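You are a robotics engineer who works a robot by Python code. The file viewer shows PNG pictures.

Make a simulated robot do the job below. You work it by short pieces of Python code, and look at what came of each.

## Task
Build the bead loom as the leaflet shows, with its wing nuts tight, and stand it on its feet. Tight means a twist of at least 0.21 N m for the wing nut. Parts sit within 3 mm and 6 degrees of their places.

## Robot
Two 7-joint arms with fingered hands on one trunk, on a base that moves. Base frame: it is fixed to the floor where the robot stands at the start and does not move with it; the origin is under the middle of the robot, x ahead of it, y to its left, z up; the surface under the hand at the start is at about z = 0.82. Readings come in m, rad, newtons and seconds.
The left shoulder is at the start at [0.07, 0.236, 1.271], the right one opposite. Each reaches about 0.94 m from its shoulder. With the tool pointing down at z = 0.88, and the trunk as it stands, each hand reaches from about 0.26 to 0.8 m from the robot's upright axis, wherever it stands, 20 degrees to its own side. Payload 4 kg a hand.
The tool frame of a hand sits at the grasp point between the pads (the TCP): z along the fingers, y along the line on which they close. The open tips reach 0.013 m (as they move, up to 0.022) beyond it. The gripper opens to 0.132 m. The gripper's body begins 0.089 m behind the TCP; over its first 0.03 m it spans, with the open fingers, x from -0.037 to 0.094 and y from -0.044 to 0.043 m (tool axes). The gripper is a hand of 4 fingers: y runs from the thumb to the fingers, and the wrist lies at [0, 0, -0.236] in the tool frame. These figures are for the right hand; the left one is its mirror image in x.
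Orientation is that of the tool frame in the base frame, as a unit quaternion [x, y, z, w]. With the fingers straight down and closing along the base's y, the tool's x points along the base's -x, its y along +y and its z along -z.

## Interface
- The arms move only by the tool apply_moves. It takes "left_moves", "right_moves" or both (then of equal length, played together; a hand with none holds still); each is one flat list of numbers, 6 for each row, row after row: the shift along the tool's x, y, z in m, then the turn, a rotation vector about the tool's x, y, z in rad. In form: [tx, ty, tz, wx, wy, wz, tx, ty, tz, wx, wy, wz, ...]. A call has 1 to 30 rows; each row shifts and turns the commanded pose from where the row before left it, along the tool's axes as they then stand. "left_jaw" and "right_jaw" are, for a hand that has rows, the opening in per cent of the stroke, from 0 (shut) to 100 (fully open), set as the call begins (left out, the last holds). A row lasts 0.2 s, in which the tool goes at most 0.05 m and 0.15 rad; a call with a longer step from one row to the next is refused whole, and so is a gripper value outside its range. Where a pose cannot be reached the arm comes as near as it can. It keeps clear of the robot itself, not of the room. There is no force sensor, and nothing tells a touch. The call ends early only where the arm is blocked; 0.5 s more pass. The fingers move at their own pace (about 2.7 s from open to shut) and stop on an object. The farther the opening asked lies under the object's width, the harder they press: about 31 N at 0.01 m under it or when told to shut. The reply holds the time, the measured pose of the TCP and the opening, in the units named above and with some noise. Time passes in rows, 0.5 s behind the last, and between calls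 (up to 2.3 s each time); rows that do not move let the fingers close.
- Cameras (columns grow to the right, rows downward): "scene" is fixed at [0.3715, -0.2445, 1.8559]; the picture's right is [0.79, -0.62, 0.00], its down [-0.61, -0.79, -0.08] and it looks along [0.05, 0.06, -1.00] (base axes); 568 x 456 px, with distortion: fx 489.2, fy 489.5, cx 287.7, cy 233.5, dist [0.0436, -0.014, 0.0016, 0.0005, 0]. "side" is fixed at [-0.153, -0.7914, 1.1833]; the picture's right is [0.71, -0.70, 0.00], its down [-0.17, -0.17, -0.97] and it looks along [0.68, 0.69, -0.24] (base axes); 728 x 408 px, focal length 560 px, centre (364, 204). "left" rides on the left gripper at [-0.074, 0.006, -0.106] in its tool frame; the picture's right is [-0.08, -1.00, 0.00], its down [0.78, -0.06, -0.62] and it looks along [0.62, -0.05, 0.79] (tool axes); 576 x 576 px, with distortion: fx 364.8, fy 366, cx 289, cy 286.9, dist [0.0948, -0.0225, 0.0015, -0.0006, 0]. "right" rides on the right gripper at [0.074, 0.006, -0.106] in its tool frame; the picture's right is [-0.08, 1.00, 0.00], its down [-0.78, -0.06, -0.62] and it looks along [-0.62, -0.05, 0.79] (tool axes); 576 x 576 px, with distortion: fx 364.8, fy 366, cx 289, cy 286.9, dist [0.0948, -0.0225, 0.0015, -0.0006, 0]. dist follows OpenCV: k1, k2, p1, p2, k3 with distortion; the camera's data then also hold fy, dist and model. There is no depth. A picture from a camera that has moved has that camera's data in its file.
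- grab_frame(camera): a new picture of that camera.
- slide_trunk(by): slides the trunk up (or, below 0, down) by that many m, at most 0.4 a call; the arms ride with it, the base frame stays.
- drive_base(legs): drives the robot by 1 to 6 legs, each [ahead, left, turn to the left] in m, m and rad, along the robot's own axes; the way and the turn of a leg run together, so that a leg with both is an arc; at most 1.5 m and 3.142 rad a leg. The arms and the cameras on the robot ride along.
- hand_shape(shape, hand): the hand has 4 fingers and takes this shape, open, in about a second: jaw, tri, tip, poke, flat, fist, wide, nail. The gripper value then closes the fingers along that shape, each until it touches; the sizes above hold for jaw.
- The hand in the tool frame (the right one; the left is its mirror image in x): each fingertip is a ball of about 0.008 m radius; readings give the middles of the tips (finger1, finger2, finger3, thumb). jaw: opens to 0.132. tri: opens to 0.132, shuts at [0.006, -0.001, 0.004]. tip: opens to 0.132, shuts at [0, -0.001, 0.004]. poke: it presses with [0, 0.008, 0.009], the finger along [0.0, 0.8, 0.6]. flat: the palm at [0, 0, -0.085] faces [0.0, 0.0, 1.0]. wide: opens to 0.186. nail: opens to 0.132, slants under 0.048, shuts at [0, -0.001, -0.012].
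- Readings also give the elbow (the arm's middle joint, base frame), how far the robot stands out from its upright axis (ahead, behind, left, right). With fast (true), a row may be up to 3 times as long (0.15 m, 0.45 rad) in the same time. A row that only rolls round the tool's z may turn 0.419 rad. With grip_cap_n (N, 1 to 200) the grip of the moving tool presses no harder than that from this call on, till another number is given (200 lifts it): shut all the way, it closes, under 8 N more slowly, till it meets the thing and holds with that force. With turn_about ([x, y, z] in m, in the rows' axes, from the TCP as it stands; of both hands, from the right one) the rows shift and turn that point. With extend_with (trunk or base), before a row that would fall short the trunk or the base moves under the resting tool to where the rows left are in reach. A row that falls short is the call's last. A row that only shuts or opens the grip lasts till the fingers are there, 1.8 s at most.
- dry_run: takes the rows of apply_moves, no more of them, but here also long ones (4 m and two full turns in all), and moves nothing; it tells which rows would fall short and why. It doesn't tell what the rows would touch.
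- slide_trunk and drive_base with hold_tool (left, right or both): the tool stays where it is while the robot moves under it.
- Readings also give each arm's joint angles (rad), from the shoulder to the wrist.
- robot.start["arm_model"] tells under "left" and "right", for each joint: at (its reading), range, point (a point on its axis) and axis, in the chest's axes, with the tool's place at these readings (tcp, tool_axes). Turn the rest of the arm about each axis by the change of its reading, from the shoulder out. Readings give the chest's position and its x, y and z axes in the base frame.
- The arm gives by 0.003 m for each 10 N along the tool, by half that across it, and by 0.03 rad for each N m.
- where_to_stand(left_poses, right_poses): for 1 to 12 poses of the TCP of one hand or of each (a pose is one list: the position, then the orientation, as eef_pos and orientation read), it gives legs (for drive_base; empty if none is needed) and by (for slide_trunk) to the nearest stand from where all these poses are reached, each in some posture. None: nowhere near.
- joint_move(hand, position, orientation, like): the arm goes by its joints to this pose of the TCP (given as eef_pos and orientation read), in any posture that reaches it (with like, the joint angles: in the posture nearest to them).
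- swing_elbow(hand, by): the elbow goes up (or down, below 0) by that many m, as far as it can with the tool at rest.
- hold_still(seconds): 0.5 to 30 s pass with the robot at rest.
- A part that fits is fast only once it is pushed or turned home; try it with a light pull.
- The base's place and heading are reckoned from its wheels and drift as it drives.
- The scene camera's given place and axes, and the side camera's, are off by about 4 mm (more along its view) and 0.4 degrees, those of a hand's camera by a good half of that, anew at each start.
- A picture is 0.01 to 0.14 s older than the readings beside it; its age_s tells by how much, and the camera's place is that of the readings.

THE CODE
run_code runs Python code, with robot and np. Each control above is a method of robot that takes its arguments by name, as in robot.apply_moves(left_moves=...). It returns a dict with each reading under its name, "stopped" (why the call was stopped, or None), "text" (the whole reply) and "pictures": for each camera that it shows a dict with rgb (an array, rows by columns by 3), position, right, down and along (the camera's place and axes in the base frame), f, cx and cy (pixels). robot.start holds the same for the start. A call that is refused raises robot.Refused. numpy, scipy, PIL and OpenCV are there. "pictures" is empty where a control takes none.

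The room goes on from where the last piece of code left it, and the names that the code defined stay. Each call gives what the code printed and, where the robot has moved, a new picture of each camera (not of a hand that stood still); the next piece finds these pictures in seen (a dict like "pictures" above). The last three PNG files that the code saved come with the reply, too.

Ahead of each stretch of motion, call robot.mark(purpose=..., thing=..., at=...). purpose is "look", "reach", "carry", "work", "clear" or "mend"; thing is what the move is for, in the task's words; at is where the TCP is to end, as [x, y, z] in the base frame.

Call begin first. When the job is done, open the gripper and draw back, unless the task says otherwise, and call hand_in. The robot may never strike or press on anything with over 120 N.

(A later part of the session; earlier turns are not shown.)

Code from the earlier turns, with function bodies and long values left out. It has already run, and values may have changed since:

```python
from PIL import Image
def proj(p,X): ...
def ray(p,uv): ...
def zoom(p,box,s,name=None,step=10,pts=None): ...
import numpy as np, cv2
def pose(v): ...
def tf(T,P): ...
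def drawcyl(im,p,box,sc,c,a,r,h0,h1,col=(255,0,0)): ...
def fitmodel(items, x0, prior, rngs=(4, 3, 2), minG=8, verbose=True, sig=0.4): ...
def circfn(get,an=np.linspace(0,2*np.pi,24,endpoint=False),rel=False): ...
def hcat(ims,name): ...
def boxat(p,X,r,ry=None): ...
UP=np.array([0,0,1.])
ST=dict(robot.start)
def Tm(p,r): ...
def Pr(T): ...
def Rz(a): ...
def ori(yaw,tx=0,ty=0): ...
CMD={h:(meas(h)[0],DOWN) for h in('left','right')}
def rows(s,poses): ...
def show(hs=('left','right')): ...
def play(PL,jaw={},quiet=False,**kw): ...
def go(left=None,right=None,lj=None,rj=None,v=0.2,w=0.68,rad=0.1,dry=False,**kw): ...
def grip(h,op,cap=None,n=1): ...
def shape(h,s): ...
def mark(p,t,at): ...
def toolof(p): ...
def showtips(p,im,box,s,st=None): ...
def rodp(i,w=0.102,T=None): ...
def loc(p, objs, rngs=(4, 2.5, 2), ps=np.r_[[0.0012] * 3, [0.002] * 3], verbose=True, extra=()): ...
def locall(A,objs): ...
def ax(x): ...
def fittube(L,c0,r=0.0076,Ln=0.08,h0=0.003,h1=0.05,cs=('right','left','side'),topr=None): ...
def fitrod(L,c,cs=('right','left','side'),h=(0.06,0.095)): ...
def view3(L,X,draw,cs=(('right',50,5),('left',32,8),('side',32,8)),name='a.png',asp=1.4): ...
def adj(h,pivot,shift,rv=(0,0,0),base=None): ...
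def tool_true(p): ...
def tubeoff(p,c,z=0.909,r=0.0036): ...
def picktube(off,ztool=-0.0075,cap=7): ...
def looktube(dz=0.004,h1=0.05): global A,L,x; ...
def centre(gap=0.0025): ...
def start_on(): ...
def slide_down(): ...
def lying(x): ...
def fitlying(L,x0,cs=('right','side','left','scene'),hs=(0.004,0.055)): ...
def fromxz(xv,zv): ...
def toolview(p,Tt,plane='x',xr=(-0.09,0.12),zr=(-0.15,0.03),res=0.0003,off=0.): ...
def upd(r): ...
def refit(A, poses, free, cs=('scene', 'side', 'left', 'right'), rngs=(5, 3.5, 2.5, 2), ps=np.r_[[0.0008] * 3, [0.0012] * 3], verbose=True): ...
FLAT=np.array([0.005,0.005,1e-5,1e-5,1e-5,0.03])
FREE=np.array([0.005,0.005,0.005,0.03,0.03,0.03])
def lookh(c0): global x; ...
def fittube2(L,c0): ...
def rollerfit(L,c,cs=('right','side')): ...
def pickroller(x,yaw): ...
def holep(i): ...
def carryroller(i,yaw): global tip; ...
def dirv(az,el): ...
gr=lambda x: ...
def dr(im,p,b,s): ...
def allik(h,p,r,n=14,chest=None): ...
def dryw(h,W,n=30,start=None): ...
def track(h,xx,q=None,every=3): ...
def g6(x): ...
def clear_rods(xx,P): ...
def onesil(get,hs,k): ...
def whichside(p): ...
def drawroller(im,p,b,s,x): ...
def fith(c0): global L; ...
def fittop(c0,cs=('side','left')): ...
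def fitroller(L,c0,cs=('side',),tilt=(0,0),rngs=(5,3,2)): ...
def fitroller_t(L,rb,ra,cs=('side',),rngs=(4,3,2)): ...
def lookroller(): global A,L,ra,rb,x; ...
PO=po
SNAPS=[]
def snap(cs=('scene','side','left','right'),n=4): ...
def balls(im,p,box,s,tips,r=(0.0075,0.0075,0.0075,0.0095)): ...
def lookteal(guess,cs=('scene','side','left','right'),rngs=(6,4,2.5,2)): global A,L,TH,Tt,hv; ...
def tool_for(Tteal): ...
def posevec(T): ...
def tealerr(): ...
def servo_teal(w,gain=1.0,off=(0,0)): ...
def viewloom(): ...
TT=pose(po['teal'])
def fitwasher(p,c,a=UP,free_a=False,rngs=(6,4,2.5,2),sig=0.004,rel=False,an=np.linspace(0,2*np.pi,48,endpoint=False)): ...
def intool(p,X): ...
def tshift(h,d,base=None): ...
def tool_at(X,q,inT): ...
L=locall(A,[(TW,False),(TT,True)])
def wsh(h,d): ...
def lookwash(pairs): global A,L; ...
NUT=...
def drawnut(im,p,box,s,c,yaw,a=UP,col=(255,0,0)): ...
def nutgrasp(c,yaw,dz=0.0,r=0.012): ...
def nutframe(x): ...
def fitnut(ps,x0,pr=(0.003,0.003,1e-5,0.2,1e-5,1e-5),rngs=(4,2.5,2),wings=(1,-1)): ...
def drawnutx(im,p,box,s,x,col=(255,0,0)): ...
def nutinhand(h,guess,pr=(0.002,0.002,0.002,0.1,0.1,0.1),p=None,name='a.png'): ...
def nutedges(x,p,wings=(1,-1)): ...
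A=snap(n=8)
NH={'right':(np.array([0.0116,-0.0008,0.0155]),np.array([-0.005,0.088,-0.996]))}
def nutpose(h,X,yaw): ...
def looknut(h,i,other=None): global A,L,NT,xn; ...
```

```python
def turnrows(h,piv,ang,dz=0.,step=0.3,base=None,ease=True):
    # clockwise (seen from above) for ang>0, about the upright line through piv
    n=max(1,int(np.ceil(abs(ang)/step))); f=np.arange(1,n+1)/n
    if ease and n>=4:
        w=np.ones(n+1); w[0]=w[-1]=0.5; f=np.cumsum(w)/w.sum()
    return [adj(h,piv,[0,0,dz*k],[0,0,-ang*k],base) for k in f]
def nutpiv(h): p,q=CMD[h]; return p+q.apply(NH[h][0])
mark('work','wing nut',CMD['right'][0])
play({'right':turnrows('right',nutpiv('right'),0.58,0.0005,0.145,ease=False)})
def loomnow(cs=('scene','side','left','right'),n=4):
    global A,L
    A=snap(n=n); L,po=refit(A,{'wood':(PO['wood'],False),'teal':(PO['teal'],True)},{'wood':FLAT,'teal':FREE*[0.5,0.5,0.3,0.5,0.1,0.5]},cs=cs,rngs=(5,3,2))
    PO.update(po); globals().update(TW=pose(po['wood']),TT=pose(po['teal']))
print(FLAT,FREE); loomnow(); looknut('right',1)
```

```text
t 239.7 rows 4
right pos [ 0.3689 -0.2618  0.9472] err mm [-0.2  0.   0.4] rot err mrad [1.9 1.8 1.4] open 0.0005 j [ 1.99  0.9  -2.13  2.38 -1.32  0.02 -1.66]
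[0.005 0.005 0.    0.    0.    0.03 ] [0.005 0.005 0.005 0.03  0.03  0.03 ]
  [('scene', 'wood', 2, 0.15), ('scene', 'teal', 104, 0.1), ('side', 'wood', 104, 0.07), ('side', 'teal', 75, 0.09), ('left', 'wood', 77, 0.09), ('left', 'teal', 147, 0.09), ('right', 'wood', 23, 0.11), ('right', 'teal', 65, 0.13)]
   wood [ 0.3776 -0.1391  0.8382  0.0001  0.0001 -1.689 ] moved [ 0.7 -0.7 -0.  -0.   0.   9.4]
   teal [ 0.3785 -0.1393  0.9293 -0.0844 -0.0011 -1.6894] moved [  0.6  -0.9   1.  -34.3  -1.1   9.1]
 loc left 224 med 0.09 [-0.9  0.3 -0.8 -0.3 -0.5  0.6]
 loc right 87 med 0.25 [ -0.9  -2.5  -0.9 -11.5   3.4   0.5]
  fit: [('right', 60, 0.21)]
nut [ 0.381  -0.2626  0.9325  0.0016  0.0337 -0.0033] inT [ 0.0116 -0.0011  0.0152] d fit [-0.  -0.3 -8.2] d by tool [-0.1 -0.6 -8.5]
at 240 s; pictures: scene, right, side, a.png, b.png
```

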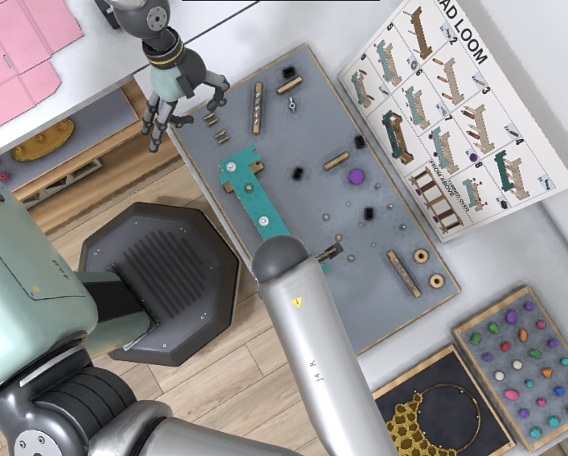

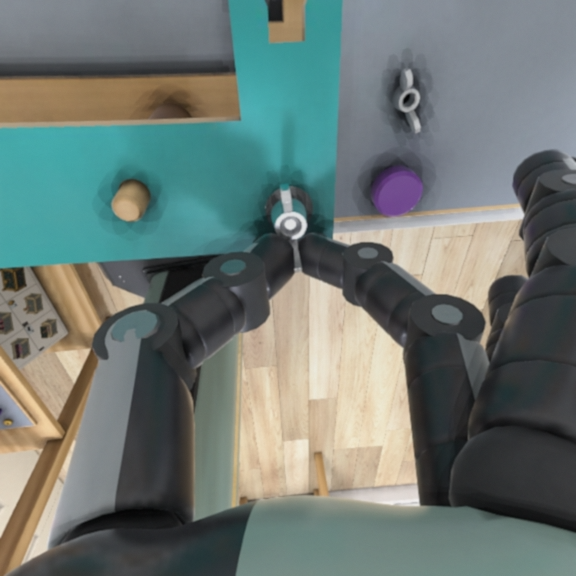

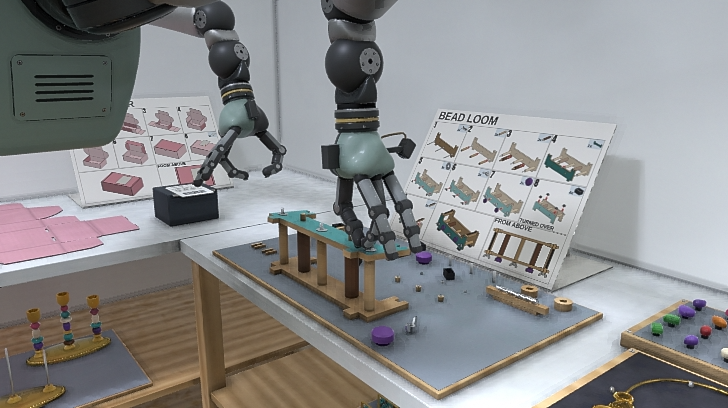

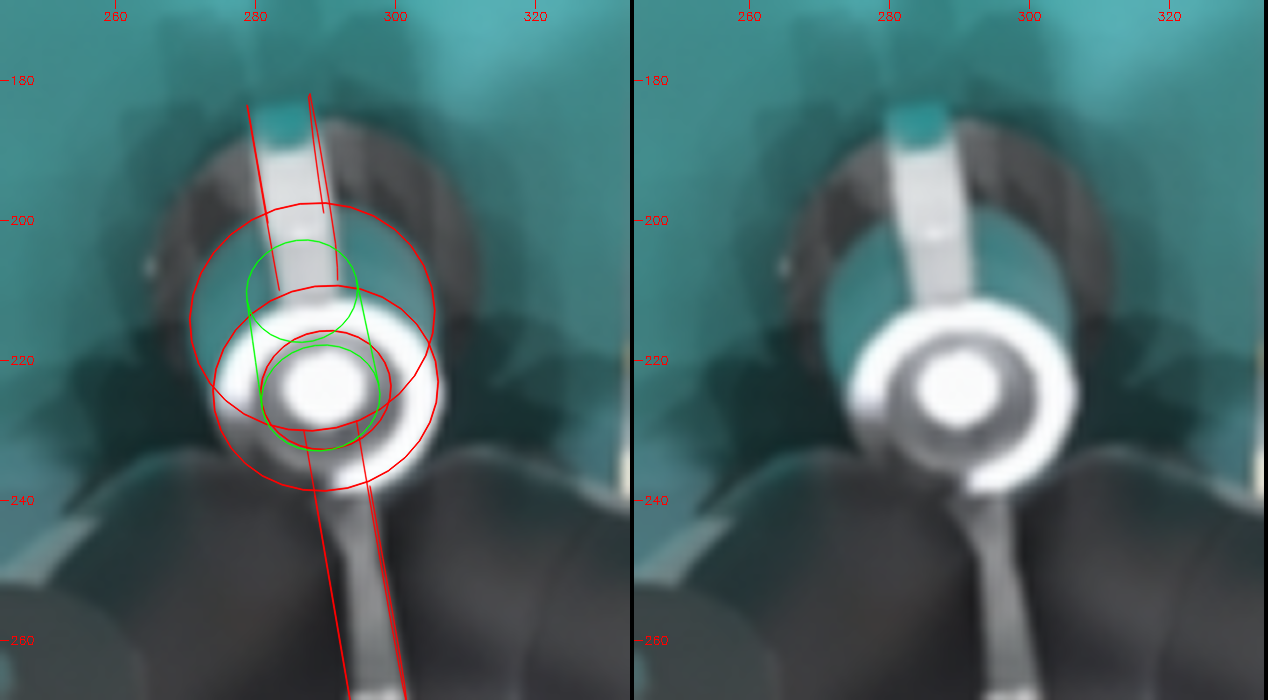

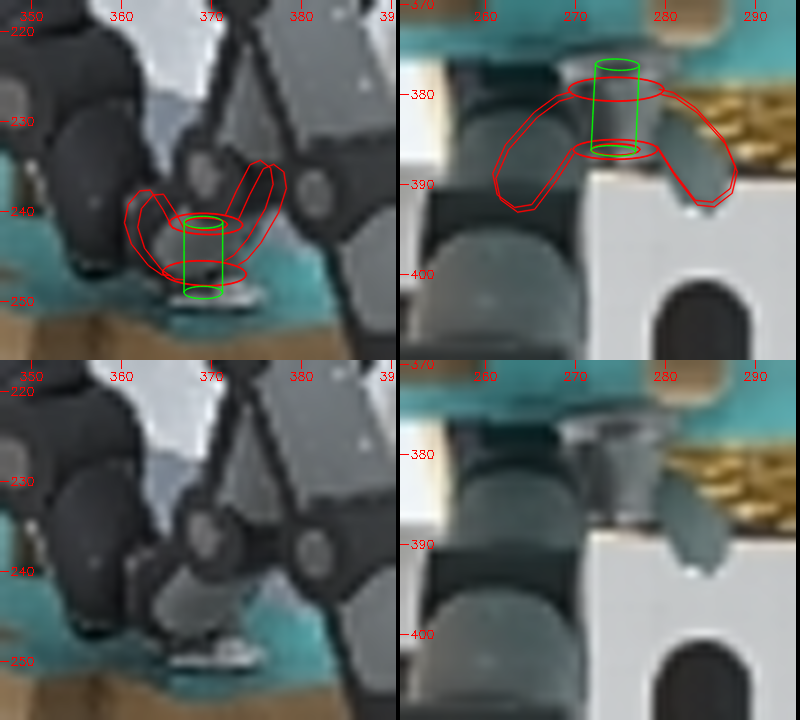

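```python
def holdpose(u,T=None,v=0.024,w=0.0001):
    G=np.eye(4); G[:3,:3]=np.diag([1,-1,-1]); G[:3,3]=[u,v,w]; return Pr((TT if T is None else T)@G)
gl=holdpose(-0.062); print(gl[0])
mark('reach','teal side',gl[0])
shape('left','jaw')
WL=[(gl[0]+[0.003,0.03,0.045],gl[1]),(gl[0]+[0.002,-0.001,0.028],gl[1]),(gl[0]+[0.002,-0.001,0],gl[1],0.06)]
r=go(left=WL,dry=True,v=0.15,rad=0.12)
if 'every row' in r['text']:
    go(left=WL,lj=0.066,v=0.15,rad=0.12,grip_cap_n=15)
    loomnow(); Tl=tool_true(L['left']); print('tool in teal',(np.linalg.inv(TT)@Tl).round(4)); print(tf(np.linalg.inv(TT)@Tl,np.array(ST['left_fingertips'])))
```

```text
[ 0.4096 -0.0806  0.9273]
None 0.129 [[-0.0238  0.0751  0.0047]
 [-0.0009  0.0731  0.0058]
 [ 0.023   0.0744  0.0053]
 [-0.0001 -0.0717  0.0036]]
10 every row is in reach
left fingertips at the last pose, as now bent (base frame): [[0.338, -0.048, 0.929], [0.337, -0.071, 0.928], [0.333, -0.094, 0.929], [0.481, -0.088, 0.918]]
t 243.6 rows 10
left pos [ 0.4099 -0.0795  0.9271] err mm [-1.7  2.1 -0.2] rot err mrad [-0.8  3.4  2.5] open 0.0653 j [ 1.82 -0.05 -1.94  1.71 -1.15  0.27  0.07]
  [('scene', 'teal', 33, 0.11), ('side', 'wood', 104, 0.08), ('side', 'teal', 52, 0.09), ('left', 'wood', 13, 0.07), ('left', 'teal', 145, 0.1), ('right', 'wood', 23, 0.06), ('right', 'teal', 67, 0.14)]
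   wood [ 0.3777 -0.1394  0.8382  0.0001  0.0001 -1.6857] moved [ 0.1 -0.4 -0.   0.  -0.   3.3]
   teal [ 0.3785 -0.1396  0.9294 -0.0887 -0.0001 -1.6856] moved [ 0.  -0.3  0.1 -4.3  0.9  3.8]
tool in teal [[ 1.     -0.0021  0.0032 -0.0625]
 [-0.0021 -1.      0.0038  0.0246]
 [ 0.0032 -0.0038 -1.      0.0016]
 [ 0.      0.      0.      1.    ]]
[[-0.0856 -0.0156 -0.0039]
 [-0.0626 -0.0164 -0.0033]
 [-0.0398 -0.0152 -0.0031]
 [-0.062   0.0678 -0.0027]]
at 244 s; pictures: scene, left, side
```

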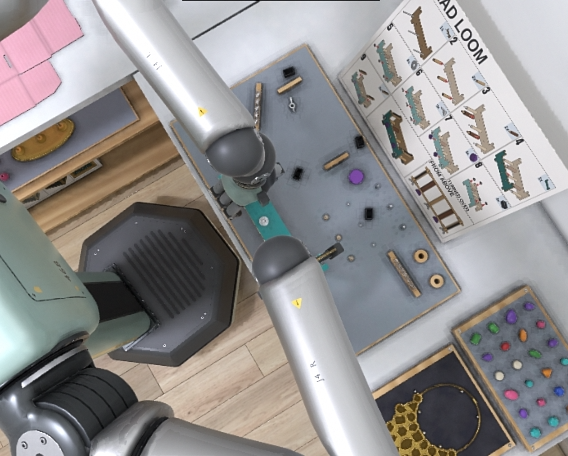

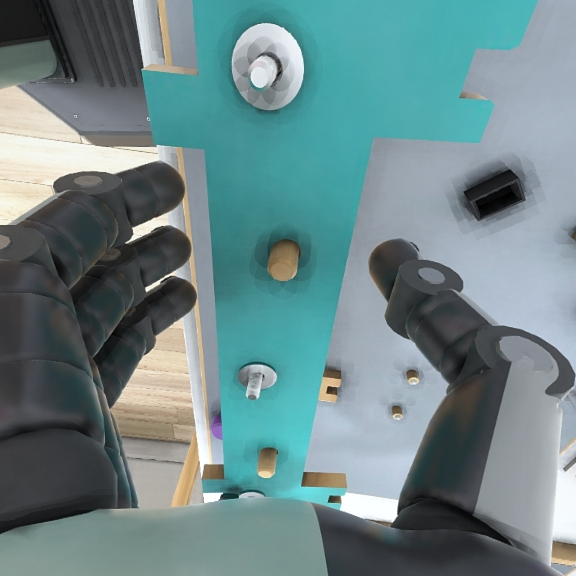

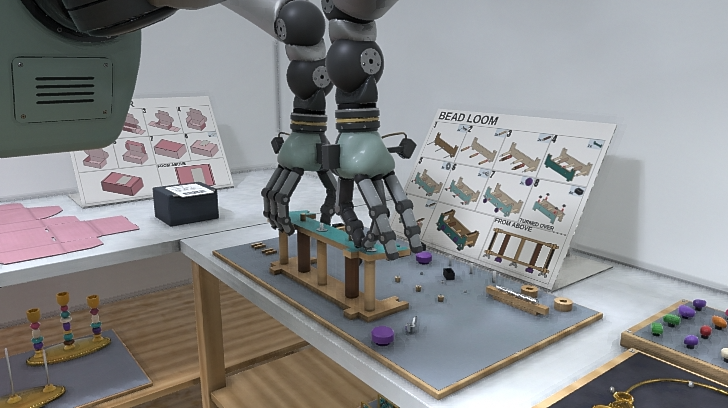

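```python
mark('work','teal side',CMD['left'][0])
play({'left':[tshift('left',[0,0.001,0.0012])]},quiet=True)
grip('left',0,15)
TL=pose(PO['wood']+[0,0,0.0892,0,0,0]); D=TL@np.linalg.inv(TT)
tg=Pr(D@Tm(*CMD['left'])); print(tg[0]-CMD['left'][0])
go(left=[tg],w=0.2,v=0.02,rad=0.05)
PO['teal']=PO['wood']+[0,0,0.0892,-0.02,0,0]; loomnow()
zoom(A['side'],np.array([255,185,430,330]),6,'a.png',20);
```

```text
t 245.8 rows 1
left pos [ 0.4088 -0.0793  0.9278] err mm [-1.7  2.2  1.6] rot err mrad [-0.8  3.4  2.5] open 0.0439 j [ 1.81 -0.05 -1.94  1.71 -1.15  0.27  0.07]
[[-0.0228  0.0303  0.0049]
 [ 0.0005  0.0295  0.005 ]
 [ 0.0225  0.0299  0.0049]
 [ 0.0002 -0.0308  0.003 ]]
[-0.0007  0.0002  0.0003]
t 246.9 rows 3
left pos [ 0.4087 -0.0783  0.9264] err mm [-1.1  3.  -0.1] rot err mrad [-0.7  0.2 -0.1] open 0.0398 j [ 1.83 -0.06 -1.93  1.78 -1.15  0.17  0.14]
  [('scene', 'teal', 32, 0.28), ('side', 'wood', 102, 0.18), ('side', 'teal', 58, 0.16), ('left', 'wood', 8, 0.92), ('left', 'teal', 139, 0.13), ('right', 'wood', 25, 0.14), ('right', 'teal', 66, 0.19)]
   wood [ 0.378  -0.1396  0.8382  0.0001  0.0001 -1.687 ] moved [ 0.3 -0.2 -0.  -0.   0.  -1.3]
   teal [ 0.377  -0.1408  0.9275 -0.0081 -0.0003 -1.6881] moved [-0.7 -1.4  0.1 11.8 -0.5 -2.4]
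at 247 s; pictures: scene, left, side, a.png
```

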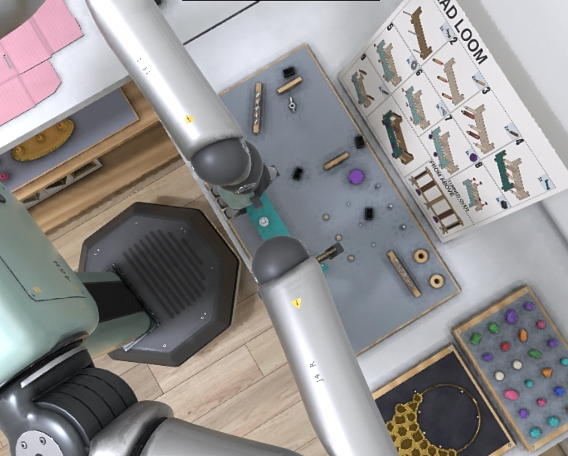

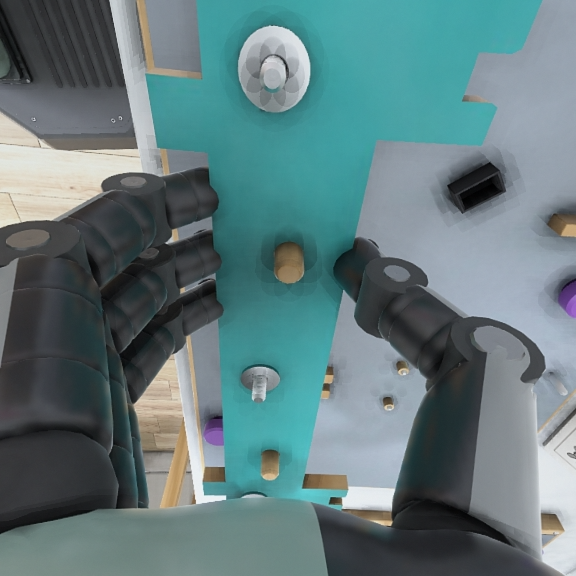

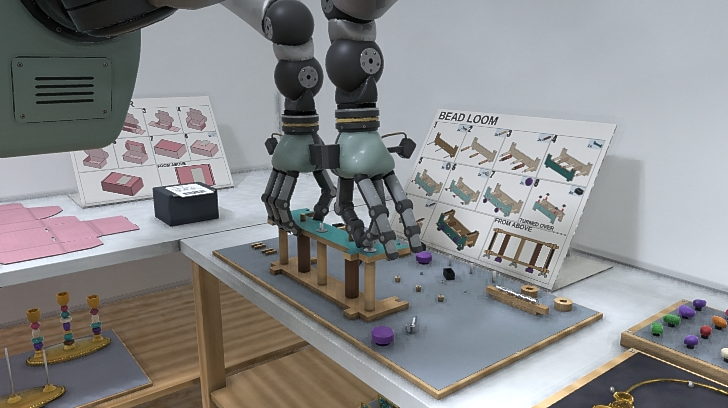

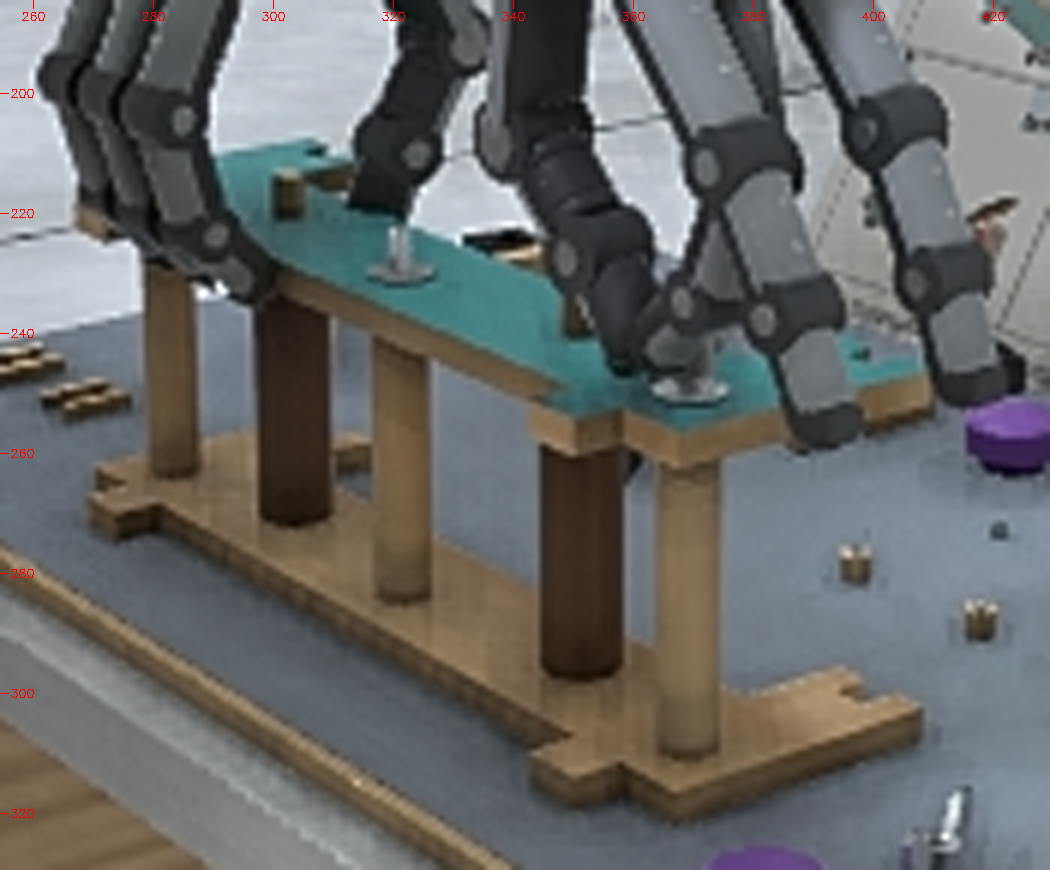

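```python
A=snap(n=6); L,po=refit(A,{'wood':(PO['wood'],False),'teal':(PO['teal'],True)},{'wood':FREE*0.5,'teal':FREE*0.5},rngs=(4,2.5,2))
Tl=tool_true(L['left']); print(np.array(ST['left_fingertips'])); print(tf(np.linalg.inv(pose(po['teal']))@Tl,np.array(ST['left_fingertips'])).round(4))
p=L['left']; box=np.array([130,140,430,350]); im=zoom(p,box,4,None,20); balls(im,p,box,4,tf(Tl,np.array(ST['left_fingertips']))); Image.fromarray(im).save('a.png')
p=L['side']; box=np.array([255,195,335,250]); im=zoom(p,box,12,None,20); balls(im,p,box,12,tf(Tl,np.array(ST['left_fingertips']))); Image.fromarray(im).save('b.png')
```

```text
[('scene', 'teal', 35, 0.07), ('side', 'wood', 102, 0.08), ('side', 'teal', 60, 0.16), ('left', 'wood', 8, 1.03), ('left', 'teal', 139, 0.14), ('right', 'wood', 24, 0.13), ('right', 'teal', 66, 0.17)]
   wood [ 0.379  -0.1387  0.8372  0.0018 -0.002  -1.6889] moved [ 1.   0.9 -1.   1.7 -2.2 -2. ]
   teal [ 0.3775 -0.1401  0.9272 -0.0083 -0.0002 -1.6873] moved [ 0.6  0.7 -0.3 -0.2  0.2  0.8]
[[-0.0231  0.0265  0.005 ]
 [ 0.0005  0.0264  0.0054]
 [ 0.0234  0.0258  0.0047]
 [ 0.     -0.0273  0.0033]]
[[-0.0863 -0.0028 -0.0043]
 [-0.0627 -0.0027 -0.0047]
 [-0.0398 -0.0021 -0.004 ]
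 [-0.0631  0.051  -0.002 ]]
at 247 s; pictures: a.png, b.png
```

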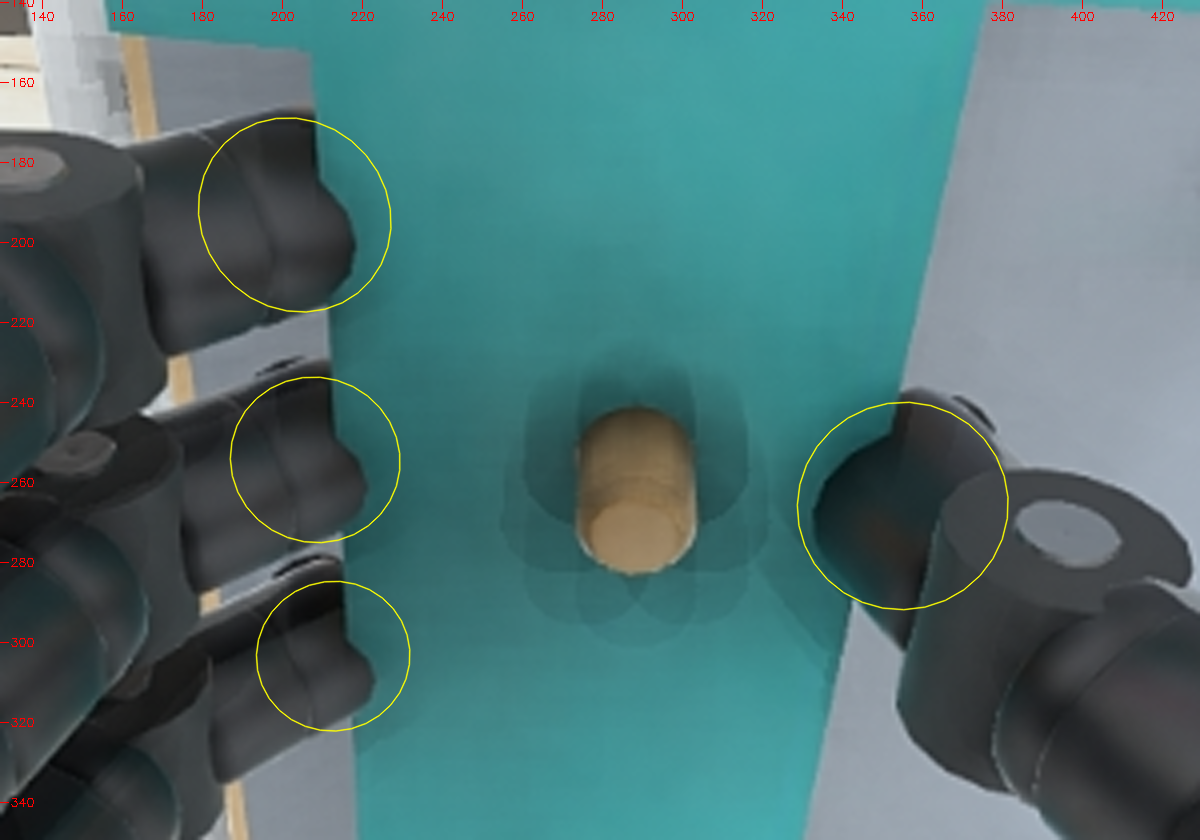

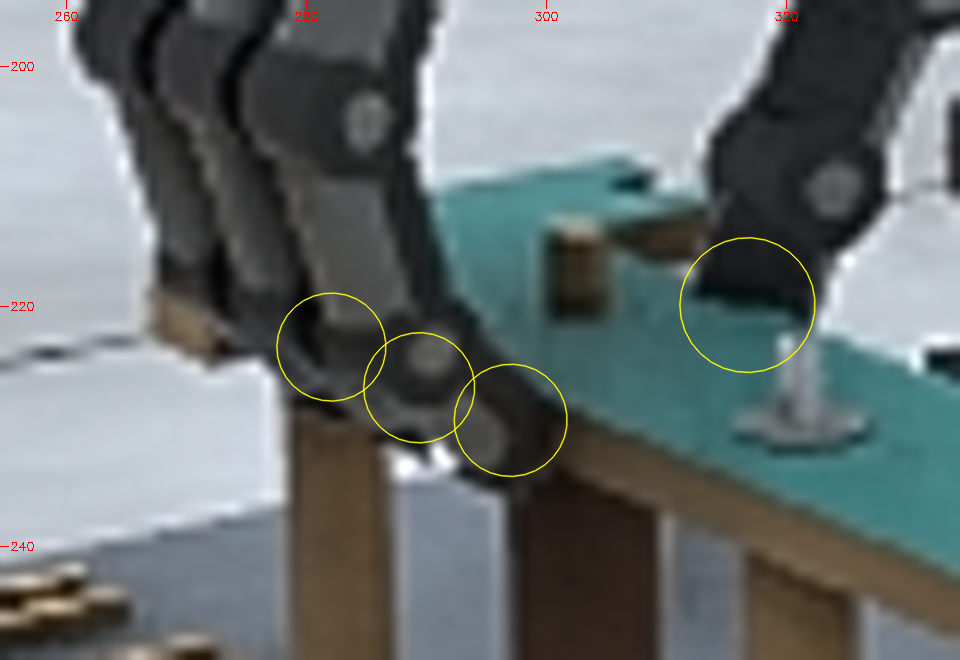

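```python
PO.update(po); PO['wood'][2:5]=[0.8382,0,0]; TW=pose(PO['wood']); TT=pose(PO['teal'])
mark('work','wing nut',CMD['right'][0])
x_=turnrows('right',nutpiv('right'),4.4,-0.0007,0.3)
r=robot.dry_run(right_moves=[float(z) for z in rows(CMD['right'],x_).ravel()]); print(r['text'])
if 'every row' in r['text']:
    play({'right':x_},fast=True)
    loomnow(); looknut('right',1); print(np.array(ST['right_fingertips']))
```

```text
every row is in reach
right fingertips at the last pose, as now bent (base frame): [[0.452, -0.233, 0.948], [0.386, -0.273, 0.943], [0.467, -0.277, 0.951], [0.376, -0.276, 0.943]]
t 250.5 rows 16
right pos [ 0.3832 -0.2731  0.9483] err mm [0.5 1.5 2.2] rot err mrad [10.3  0.3 -7.8] open 0.0 j [ 1.88  1.11 -1.98  2.4  -1.33 -0.09  2.61]
  [('scene', 'teal', 58, 0.1), ('side', 'wood', 99, 0.07), ('side', 'teal', 88, 0.13), ('left', 'wood', 4, 0.16), ('left', 'teal', 133, 0.09), ('right', 'wood', 4, 0.16), ('right', 'teal', 16, 0.13)]
   wood [ 0.3728 -0.1462  0.8382 -0.      0.     -1.724 ] moved [ -6.2  -7.5  -0.   -0.    0.  -35.1]
   teal [ 0.3731 -0.1456  0.9268  0.0043 -0.0011 -1.7211] moved [ -4.4  -5.5  -0.4  12.6  -0.9 -33.8]
 loc left 137 med 0.09 [ 0.6  0.8  0.2 -1.2  1.2 -2.6]
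 loc right 58 med 0.12 [ 1.   1.2  0.4 -2.2  2.6 -0.5]
  fit: [('right', 29, 0.56)]
nut [ 0.3807 -0.2636  0.9316  1.9257 -0.0333 -0.1059] inT [ 0.0119 -0.0005  0.0155] d fit [ 8.7  5.9 -9.1] d by tool [ 8.5  5.5 -9.1]
[[ 0.0233  0.078   0.0039]
 [ 0.0007  0.0082  0.0059]
 [-0.0229  0.078   0.0041]
 [ 0.0004 -0.0005 -0.0006]]
at 255 s; pictures: scene, right, side, a.png, b.png
```

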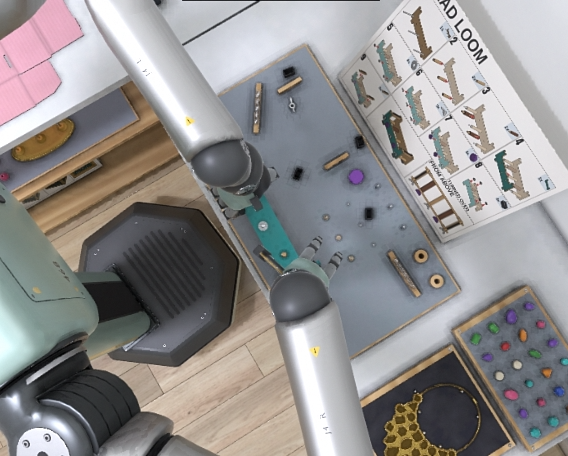

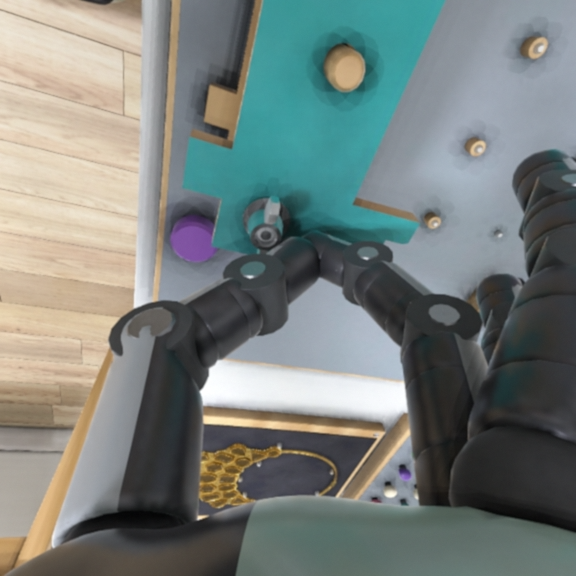

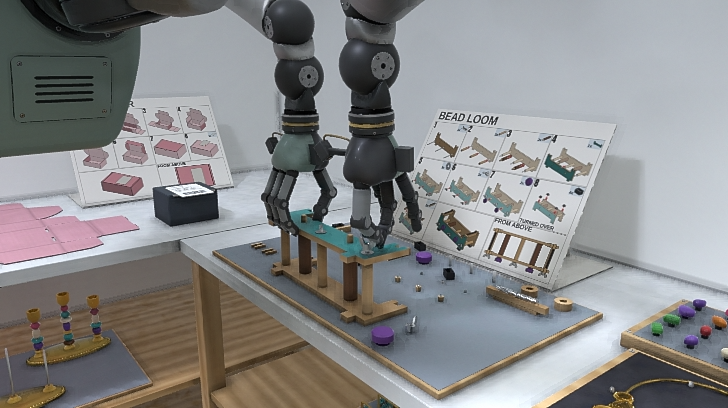

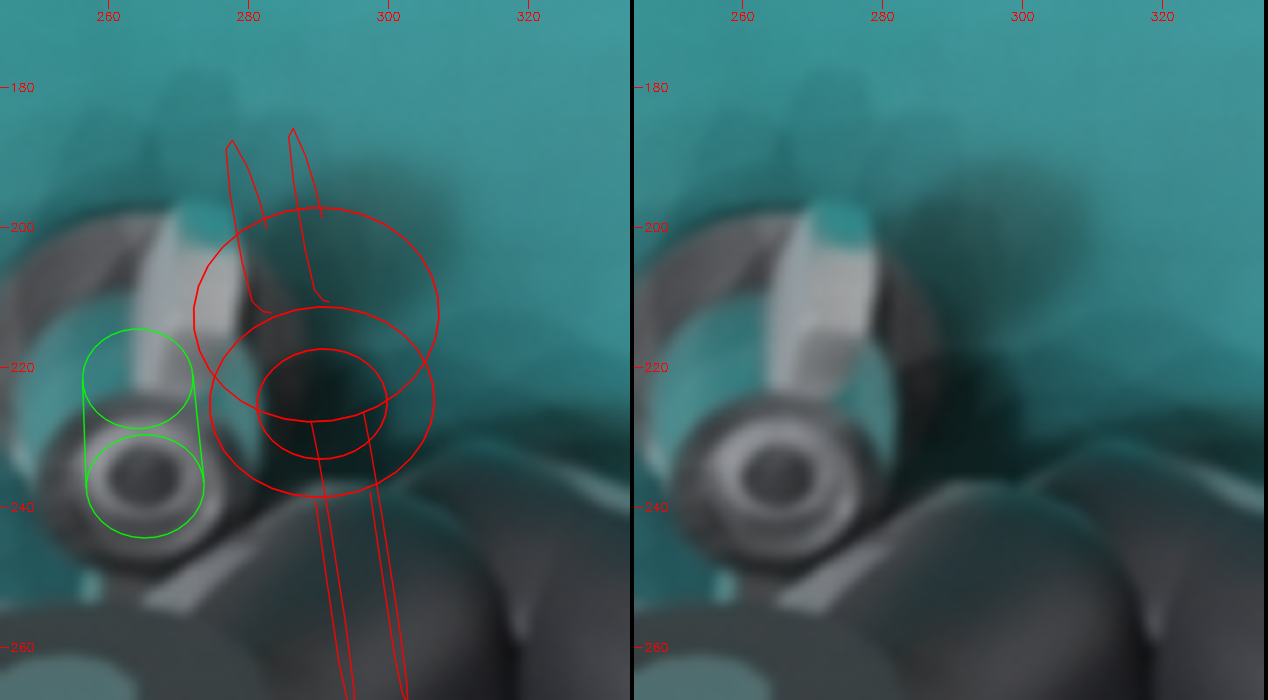

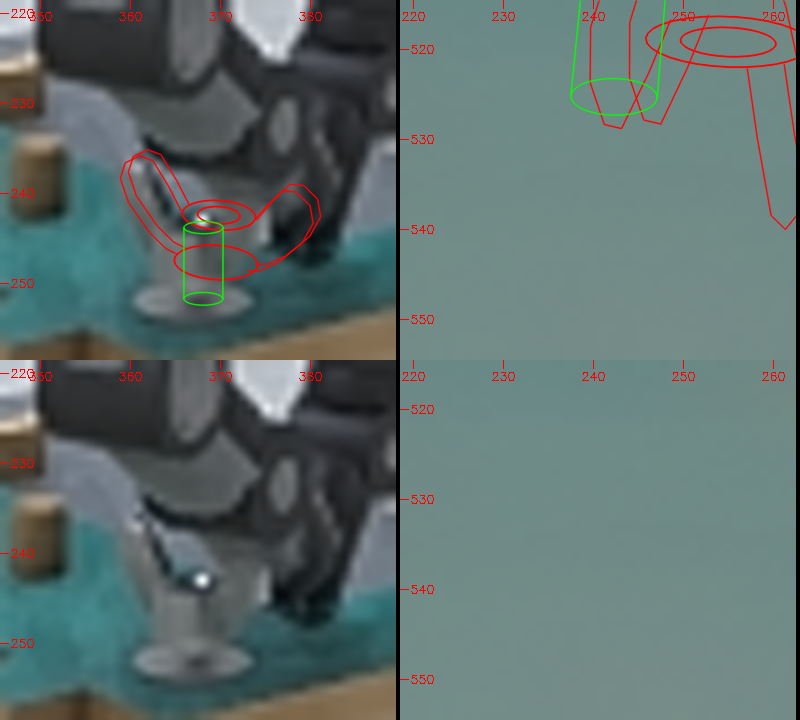

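```python
A=snap(n=10); L=locall(A,[(TW,False),(TT,True)])
zoom(A['right'],np.array([215,175,345,305]),7,'a.png',20)
ims=[zoom(S_['side'],np.array([345,222,395,262]),12,None,10) for S_ in (SNAPS[-9][1],A)]
hcat(ims,'b.png'); print([round(s[0],1) for s in SNAPS[-12:]])
hcat([A['left']['rgb'],zoom(A['side'],np.array([255,185,430,350]),4,None,20)],'c.png')
show()
```

```text
loc left 138 med 0.11 [-0.5  0.8  0.4 -0.3  0.5 -3.2]
 loc right 56 med 0.20 [ 0.6  1.8  0.9 -1.9  2.8 -1. ]
[235.9, 236.6, 237.7, 238.4, 239.7, 239.7, 243.6, 246.9, 246.9, 250.5, 250.5, 250.5]
left pos [ 0.4086 -0.08    0.9282] err mm [-1.2  1.3  1.7] rot err mrad [  2.4   2.8 -12.9] open 0.0377 j [ 1.83 -0.06 -1.93  1.78 -1.15  0.18  0.12]
right pos [ 0.3832 -0.2731  0.9483] err mm [0.5 1.5 2.2] rot err mrad [10.3  0.3 -7.8] open 0.0 j [ 1.88  1.11 -1.98  2.4  -1.33 -0.09  2.61]
at 256 s; pictures: a.png, b.png, c.png
```

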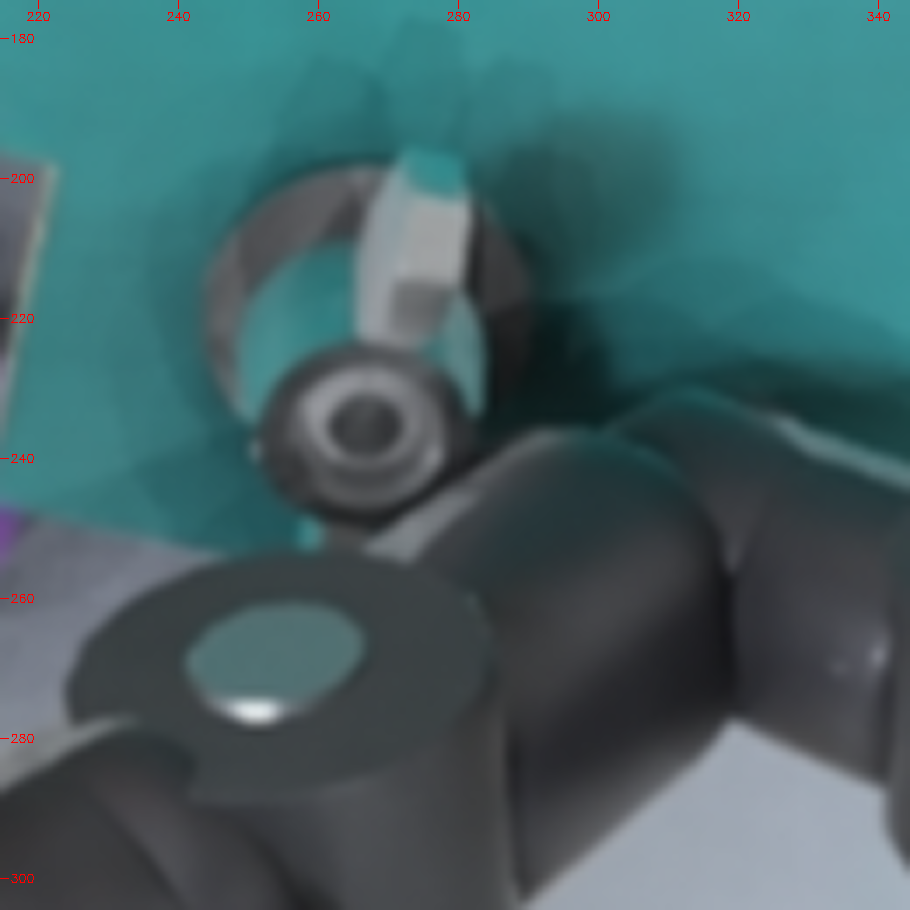

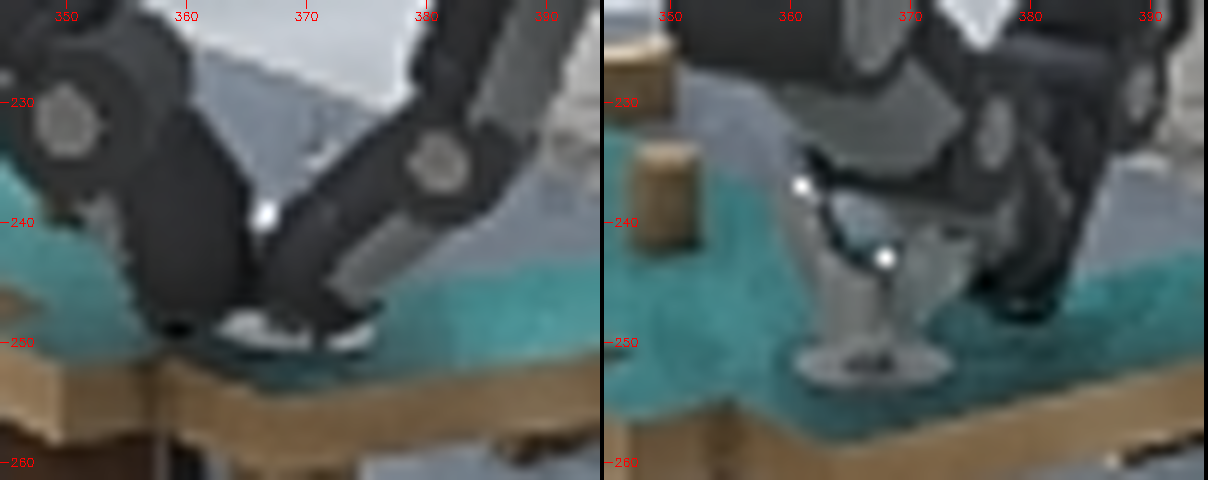

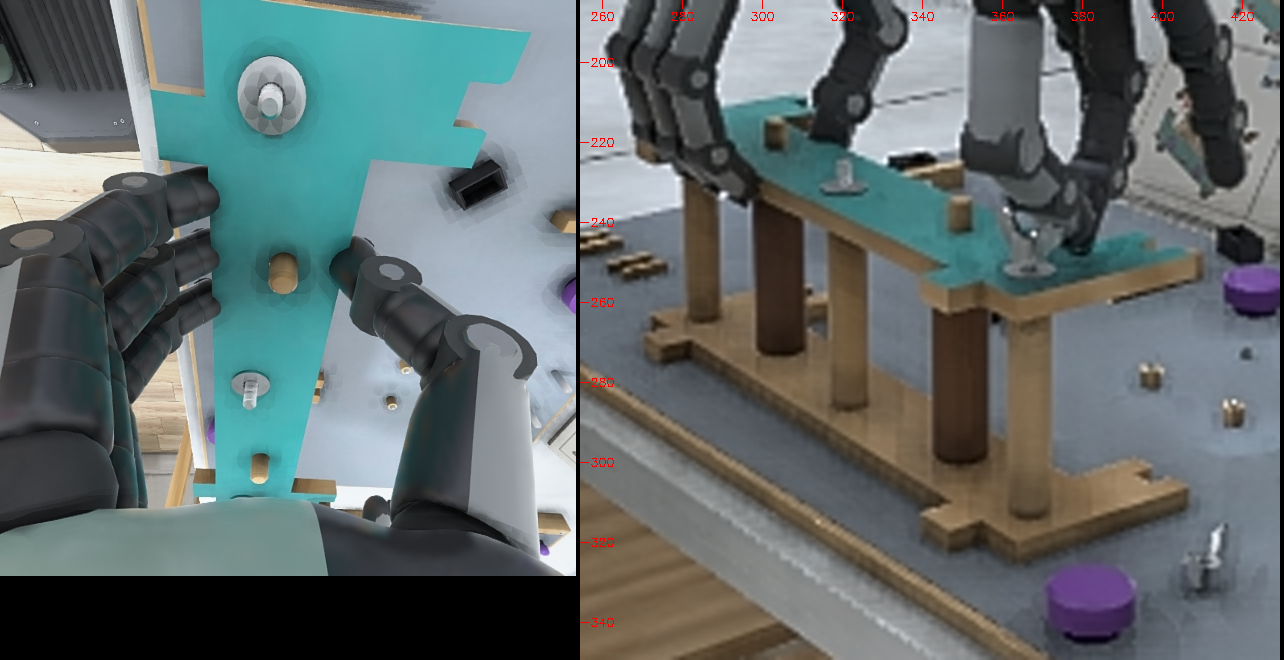

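```python
mark('mend','wing nut',CMD['right'][0]+[0,0,0.025])
go(right=[(CMD['right'][0]+[0.002,0,0.008],None),(CMD['right'][0]+[-0.004,0.004,0.026],ori(-1.33))],v=0.05,rad=0.06)
shape('right','jaw')
loomnow(n=8); show()
p=L['right']; zoom(p,boxat(p,rodp(1,0.097),50,50),8,'a.png',20)
zoom(A['side'],np.array([345,222,395,262]),16,'b.png',10);
```

```text
t 257.1 rows 4
right pos [ 0.377  -0.2705  0.9709] err mm [-1.7  0.1 -1.2] rot err mrad [ 5.3  3.5 -2.6] open 0.0 j [ 2.03  1.04 -2.07  2.37 -1.34  0.09  2.62]
None 0.1309 [[ 0.0227  0.0744  0.005 ]
 [-0.0003  0.0646  0.008 ]
 [-0.0239  0.074   0.005 ]
 [ 0.0004 -0.0682  0.0069]]
  [('scene', 'teal', 54, 0.06), ('side', 'wood', 103, 0.08), ('side', 'teal', 80, 0.11), ('left', 'wood', 7, 0.05), ('left', 'teal', 134, 0.12), ('right', 'wood', 15, 0.12), ('right', 'teal', 55, 0.11)]
   wood [ 0.3755 -0.1461  0.8382 -0.     -0.     -1.6881] moved [ 2.7  0.   0.   0.  -0.  36. ]
   teal [ 0.3758 -0.1458  0.9268  0.0108 -0.0014 -1.6862] moved [ 2.7 -0.2  0.   6.5 -0.4 34.9]
left pos [ 0.4078 -0.079   0.9284] err mm [-2.   2.3  1.9] rot err mrad [ 1.   4.4 -0.1] open 0.0366 j [ 1.83 -0.06 -1.93  1.78 -1.15  0.17  0.14]
right pos [ 0.3765 -0.2711  0.9725] err mm [-2.2 -0.5  0.4] rot err mrad [4.  1.9 0.2] open 0.1309 j [ 2.03  1.04 -2.06  2.38 -1.34  0.09  2.63]
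at 258 s; pictures: scene, right, side, a.png, b.png
```

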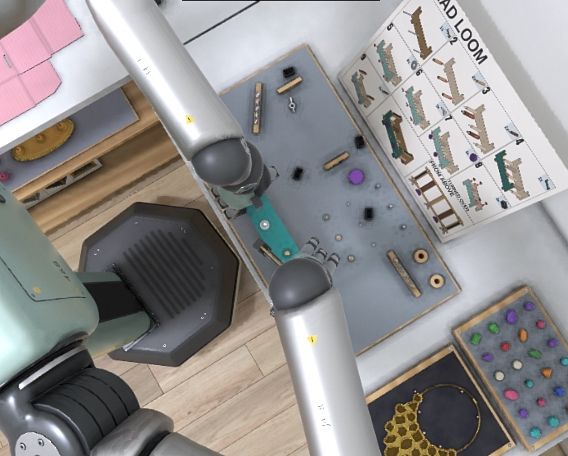

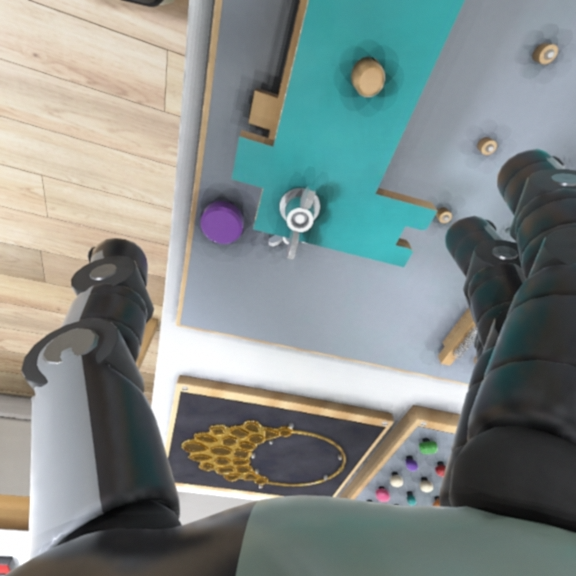

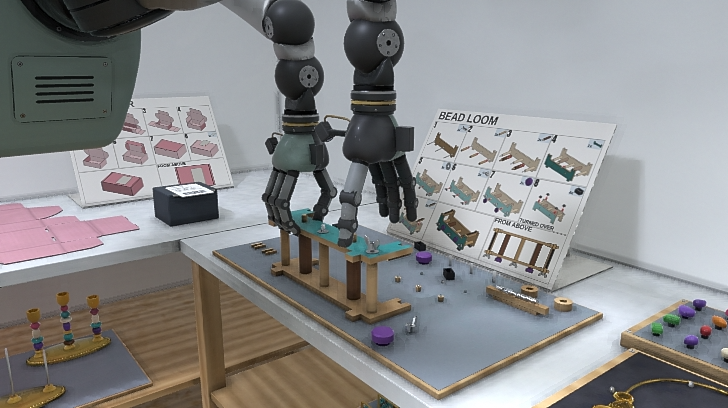

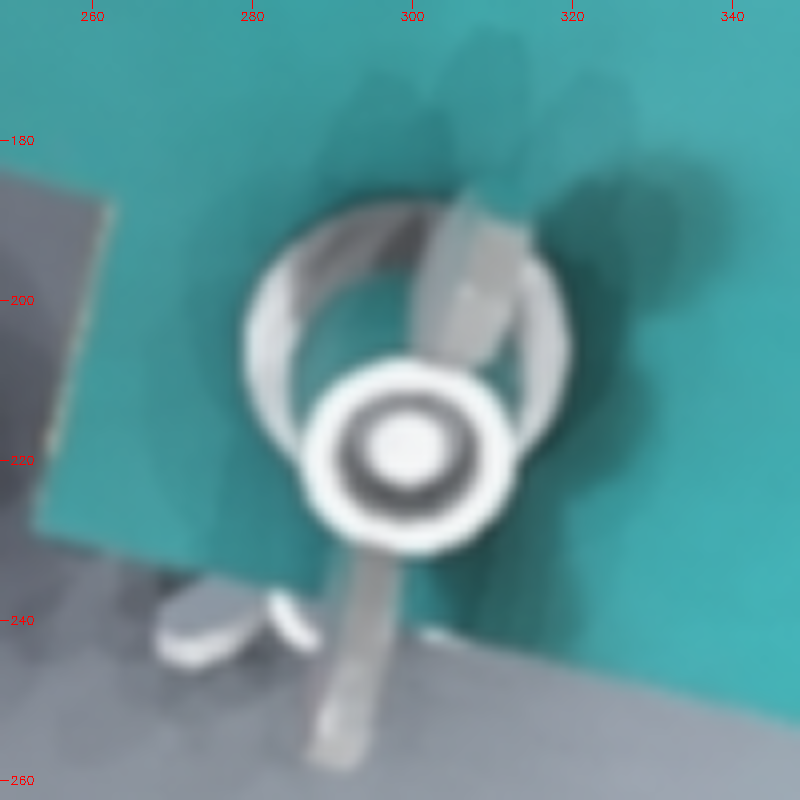

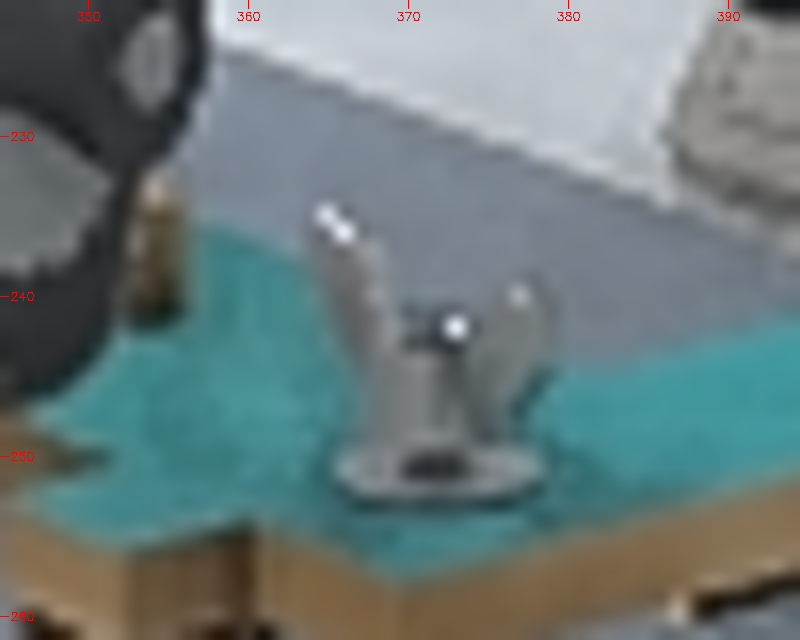

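```python
def nutonrod(i,yaw0,h='right',z0=0.932,cs=None,name='a.png'):
    p=L[h]; c=rodp(i,0); 
    best=None
    x=fitnut([p],np.r_[c[:2],z0,yaw0,0,0],(0.002,0.002,0.0015,0.3,0.01,0.01),rngs=(6,4,2.5,2))
    w=fitmodel([(p,circfn(lambda y:(y[:3],UP,0.009),np.r_[np.linspace(-1.9,-0.5,10),np.linspace(0.5,1.9,10)],True))],np.r_[c[:2],PO['wood'][2]+0.0906],[0.001,0.001,0.0003],(4,2.5,2))
    top=proj(p,x[:3]+[0,0,NUT['h']]); r_=ray(p,top); 
    # height at which the ray through the nut's top meets the washer's upright axis
    t=((w[:2]-p['position'][:2])@r_[:2])/(r_[:2]@r_[:2]); zt=(p['position']+t*r_)[2]
    print('nut',x.round(4),'washer',w.round(4),'gap by hand cam %.1f'%((zt-NUT['h']-w[2])*1000))
    box=boxat(p,x[:3]+[0,0,0.005],45,45); im=drawnutx(zoom(p,box,7,None,20),p,box,7,x); drawcyl(im,p,box,7,w,UP,0.009,0,0,(0,255,0))
    p=L['side']; box=boxat(p,x[:3]+[0,0,0.005],18,18); im2=zoom(p,box,16,None,10); im3=drawnutx(im2.copy(),p,box,16,np.r_[w[:2],zt-NUT['h'],x[3:]]); drawcyl(im3,p,box,16,w,UP,0.009,0,0,(0,255,0)); hcat([im,im3,im2],name); return x,w
xn,w=nutonrod(1,1.53)
```

```text
fit: [('right', 68, 0.4)]
  fit: [('right', 20, 0.18)]
nut [ 0.3792 -0.2686  0.9338  1.461  -0.0011  0.0023] washer [ 0.3793 -0.2693  0.9289] gap by hand cam 3.6
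at 258 s; pictures: a.png
```

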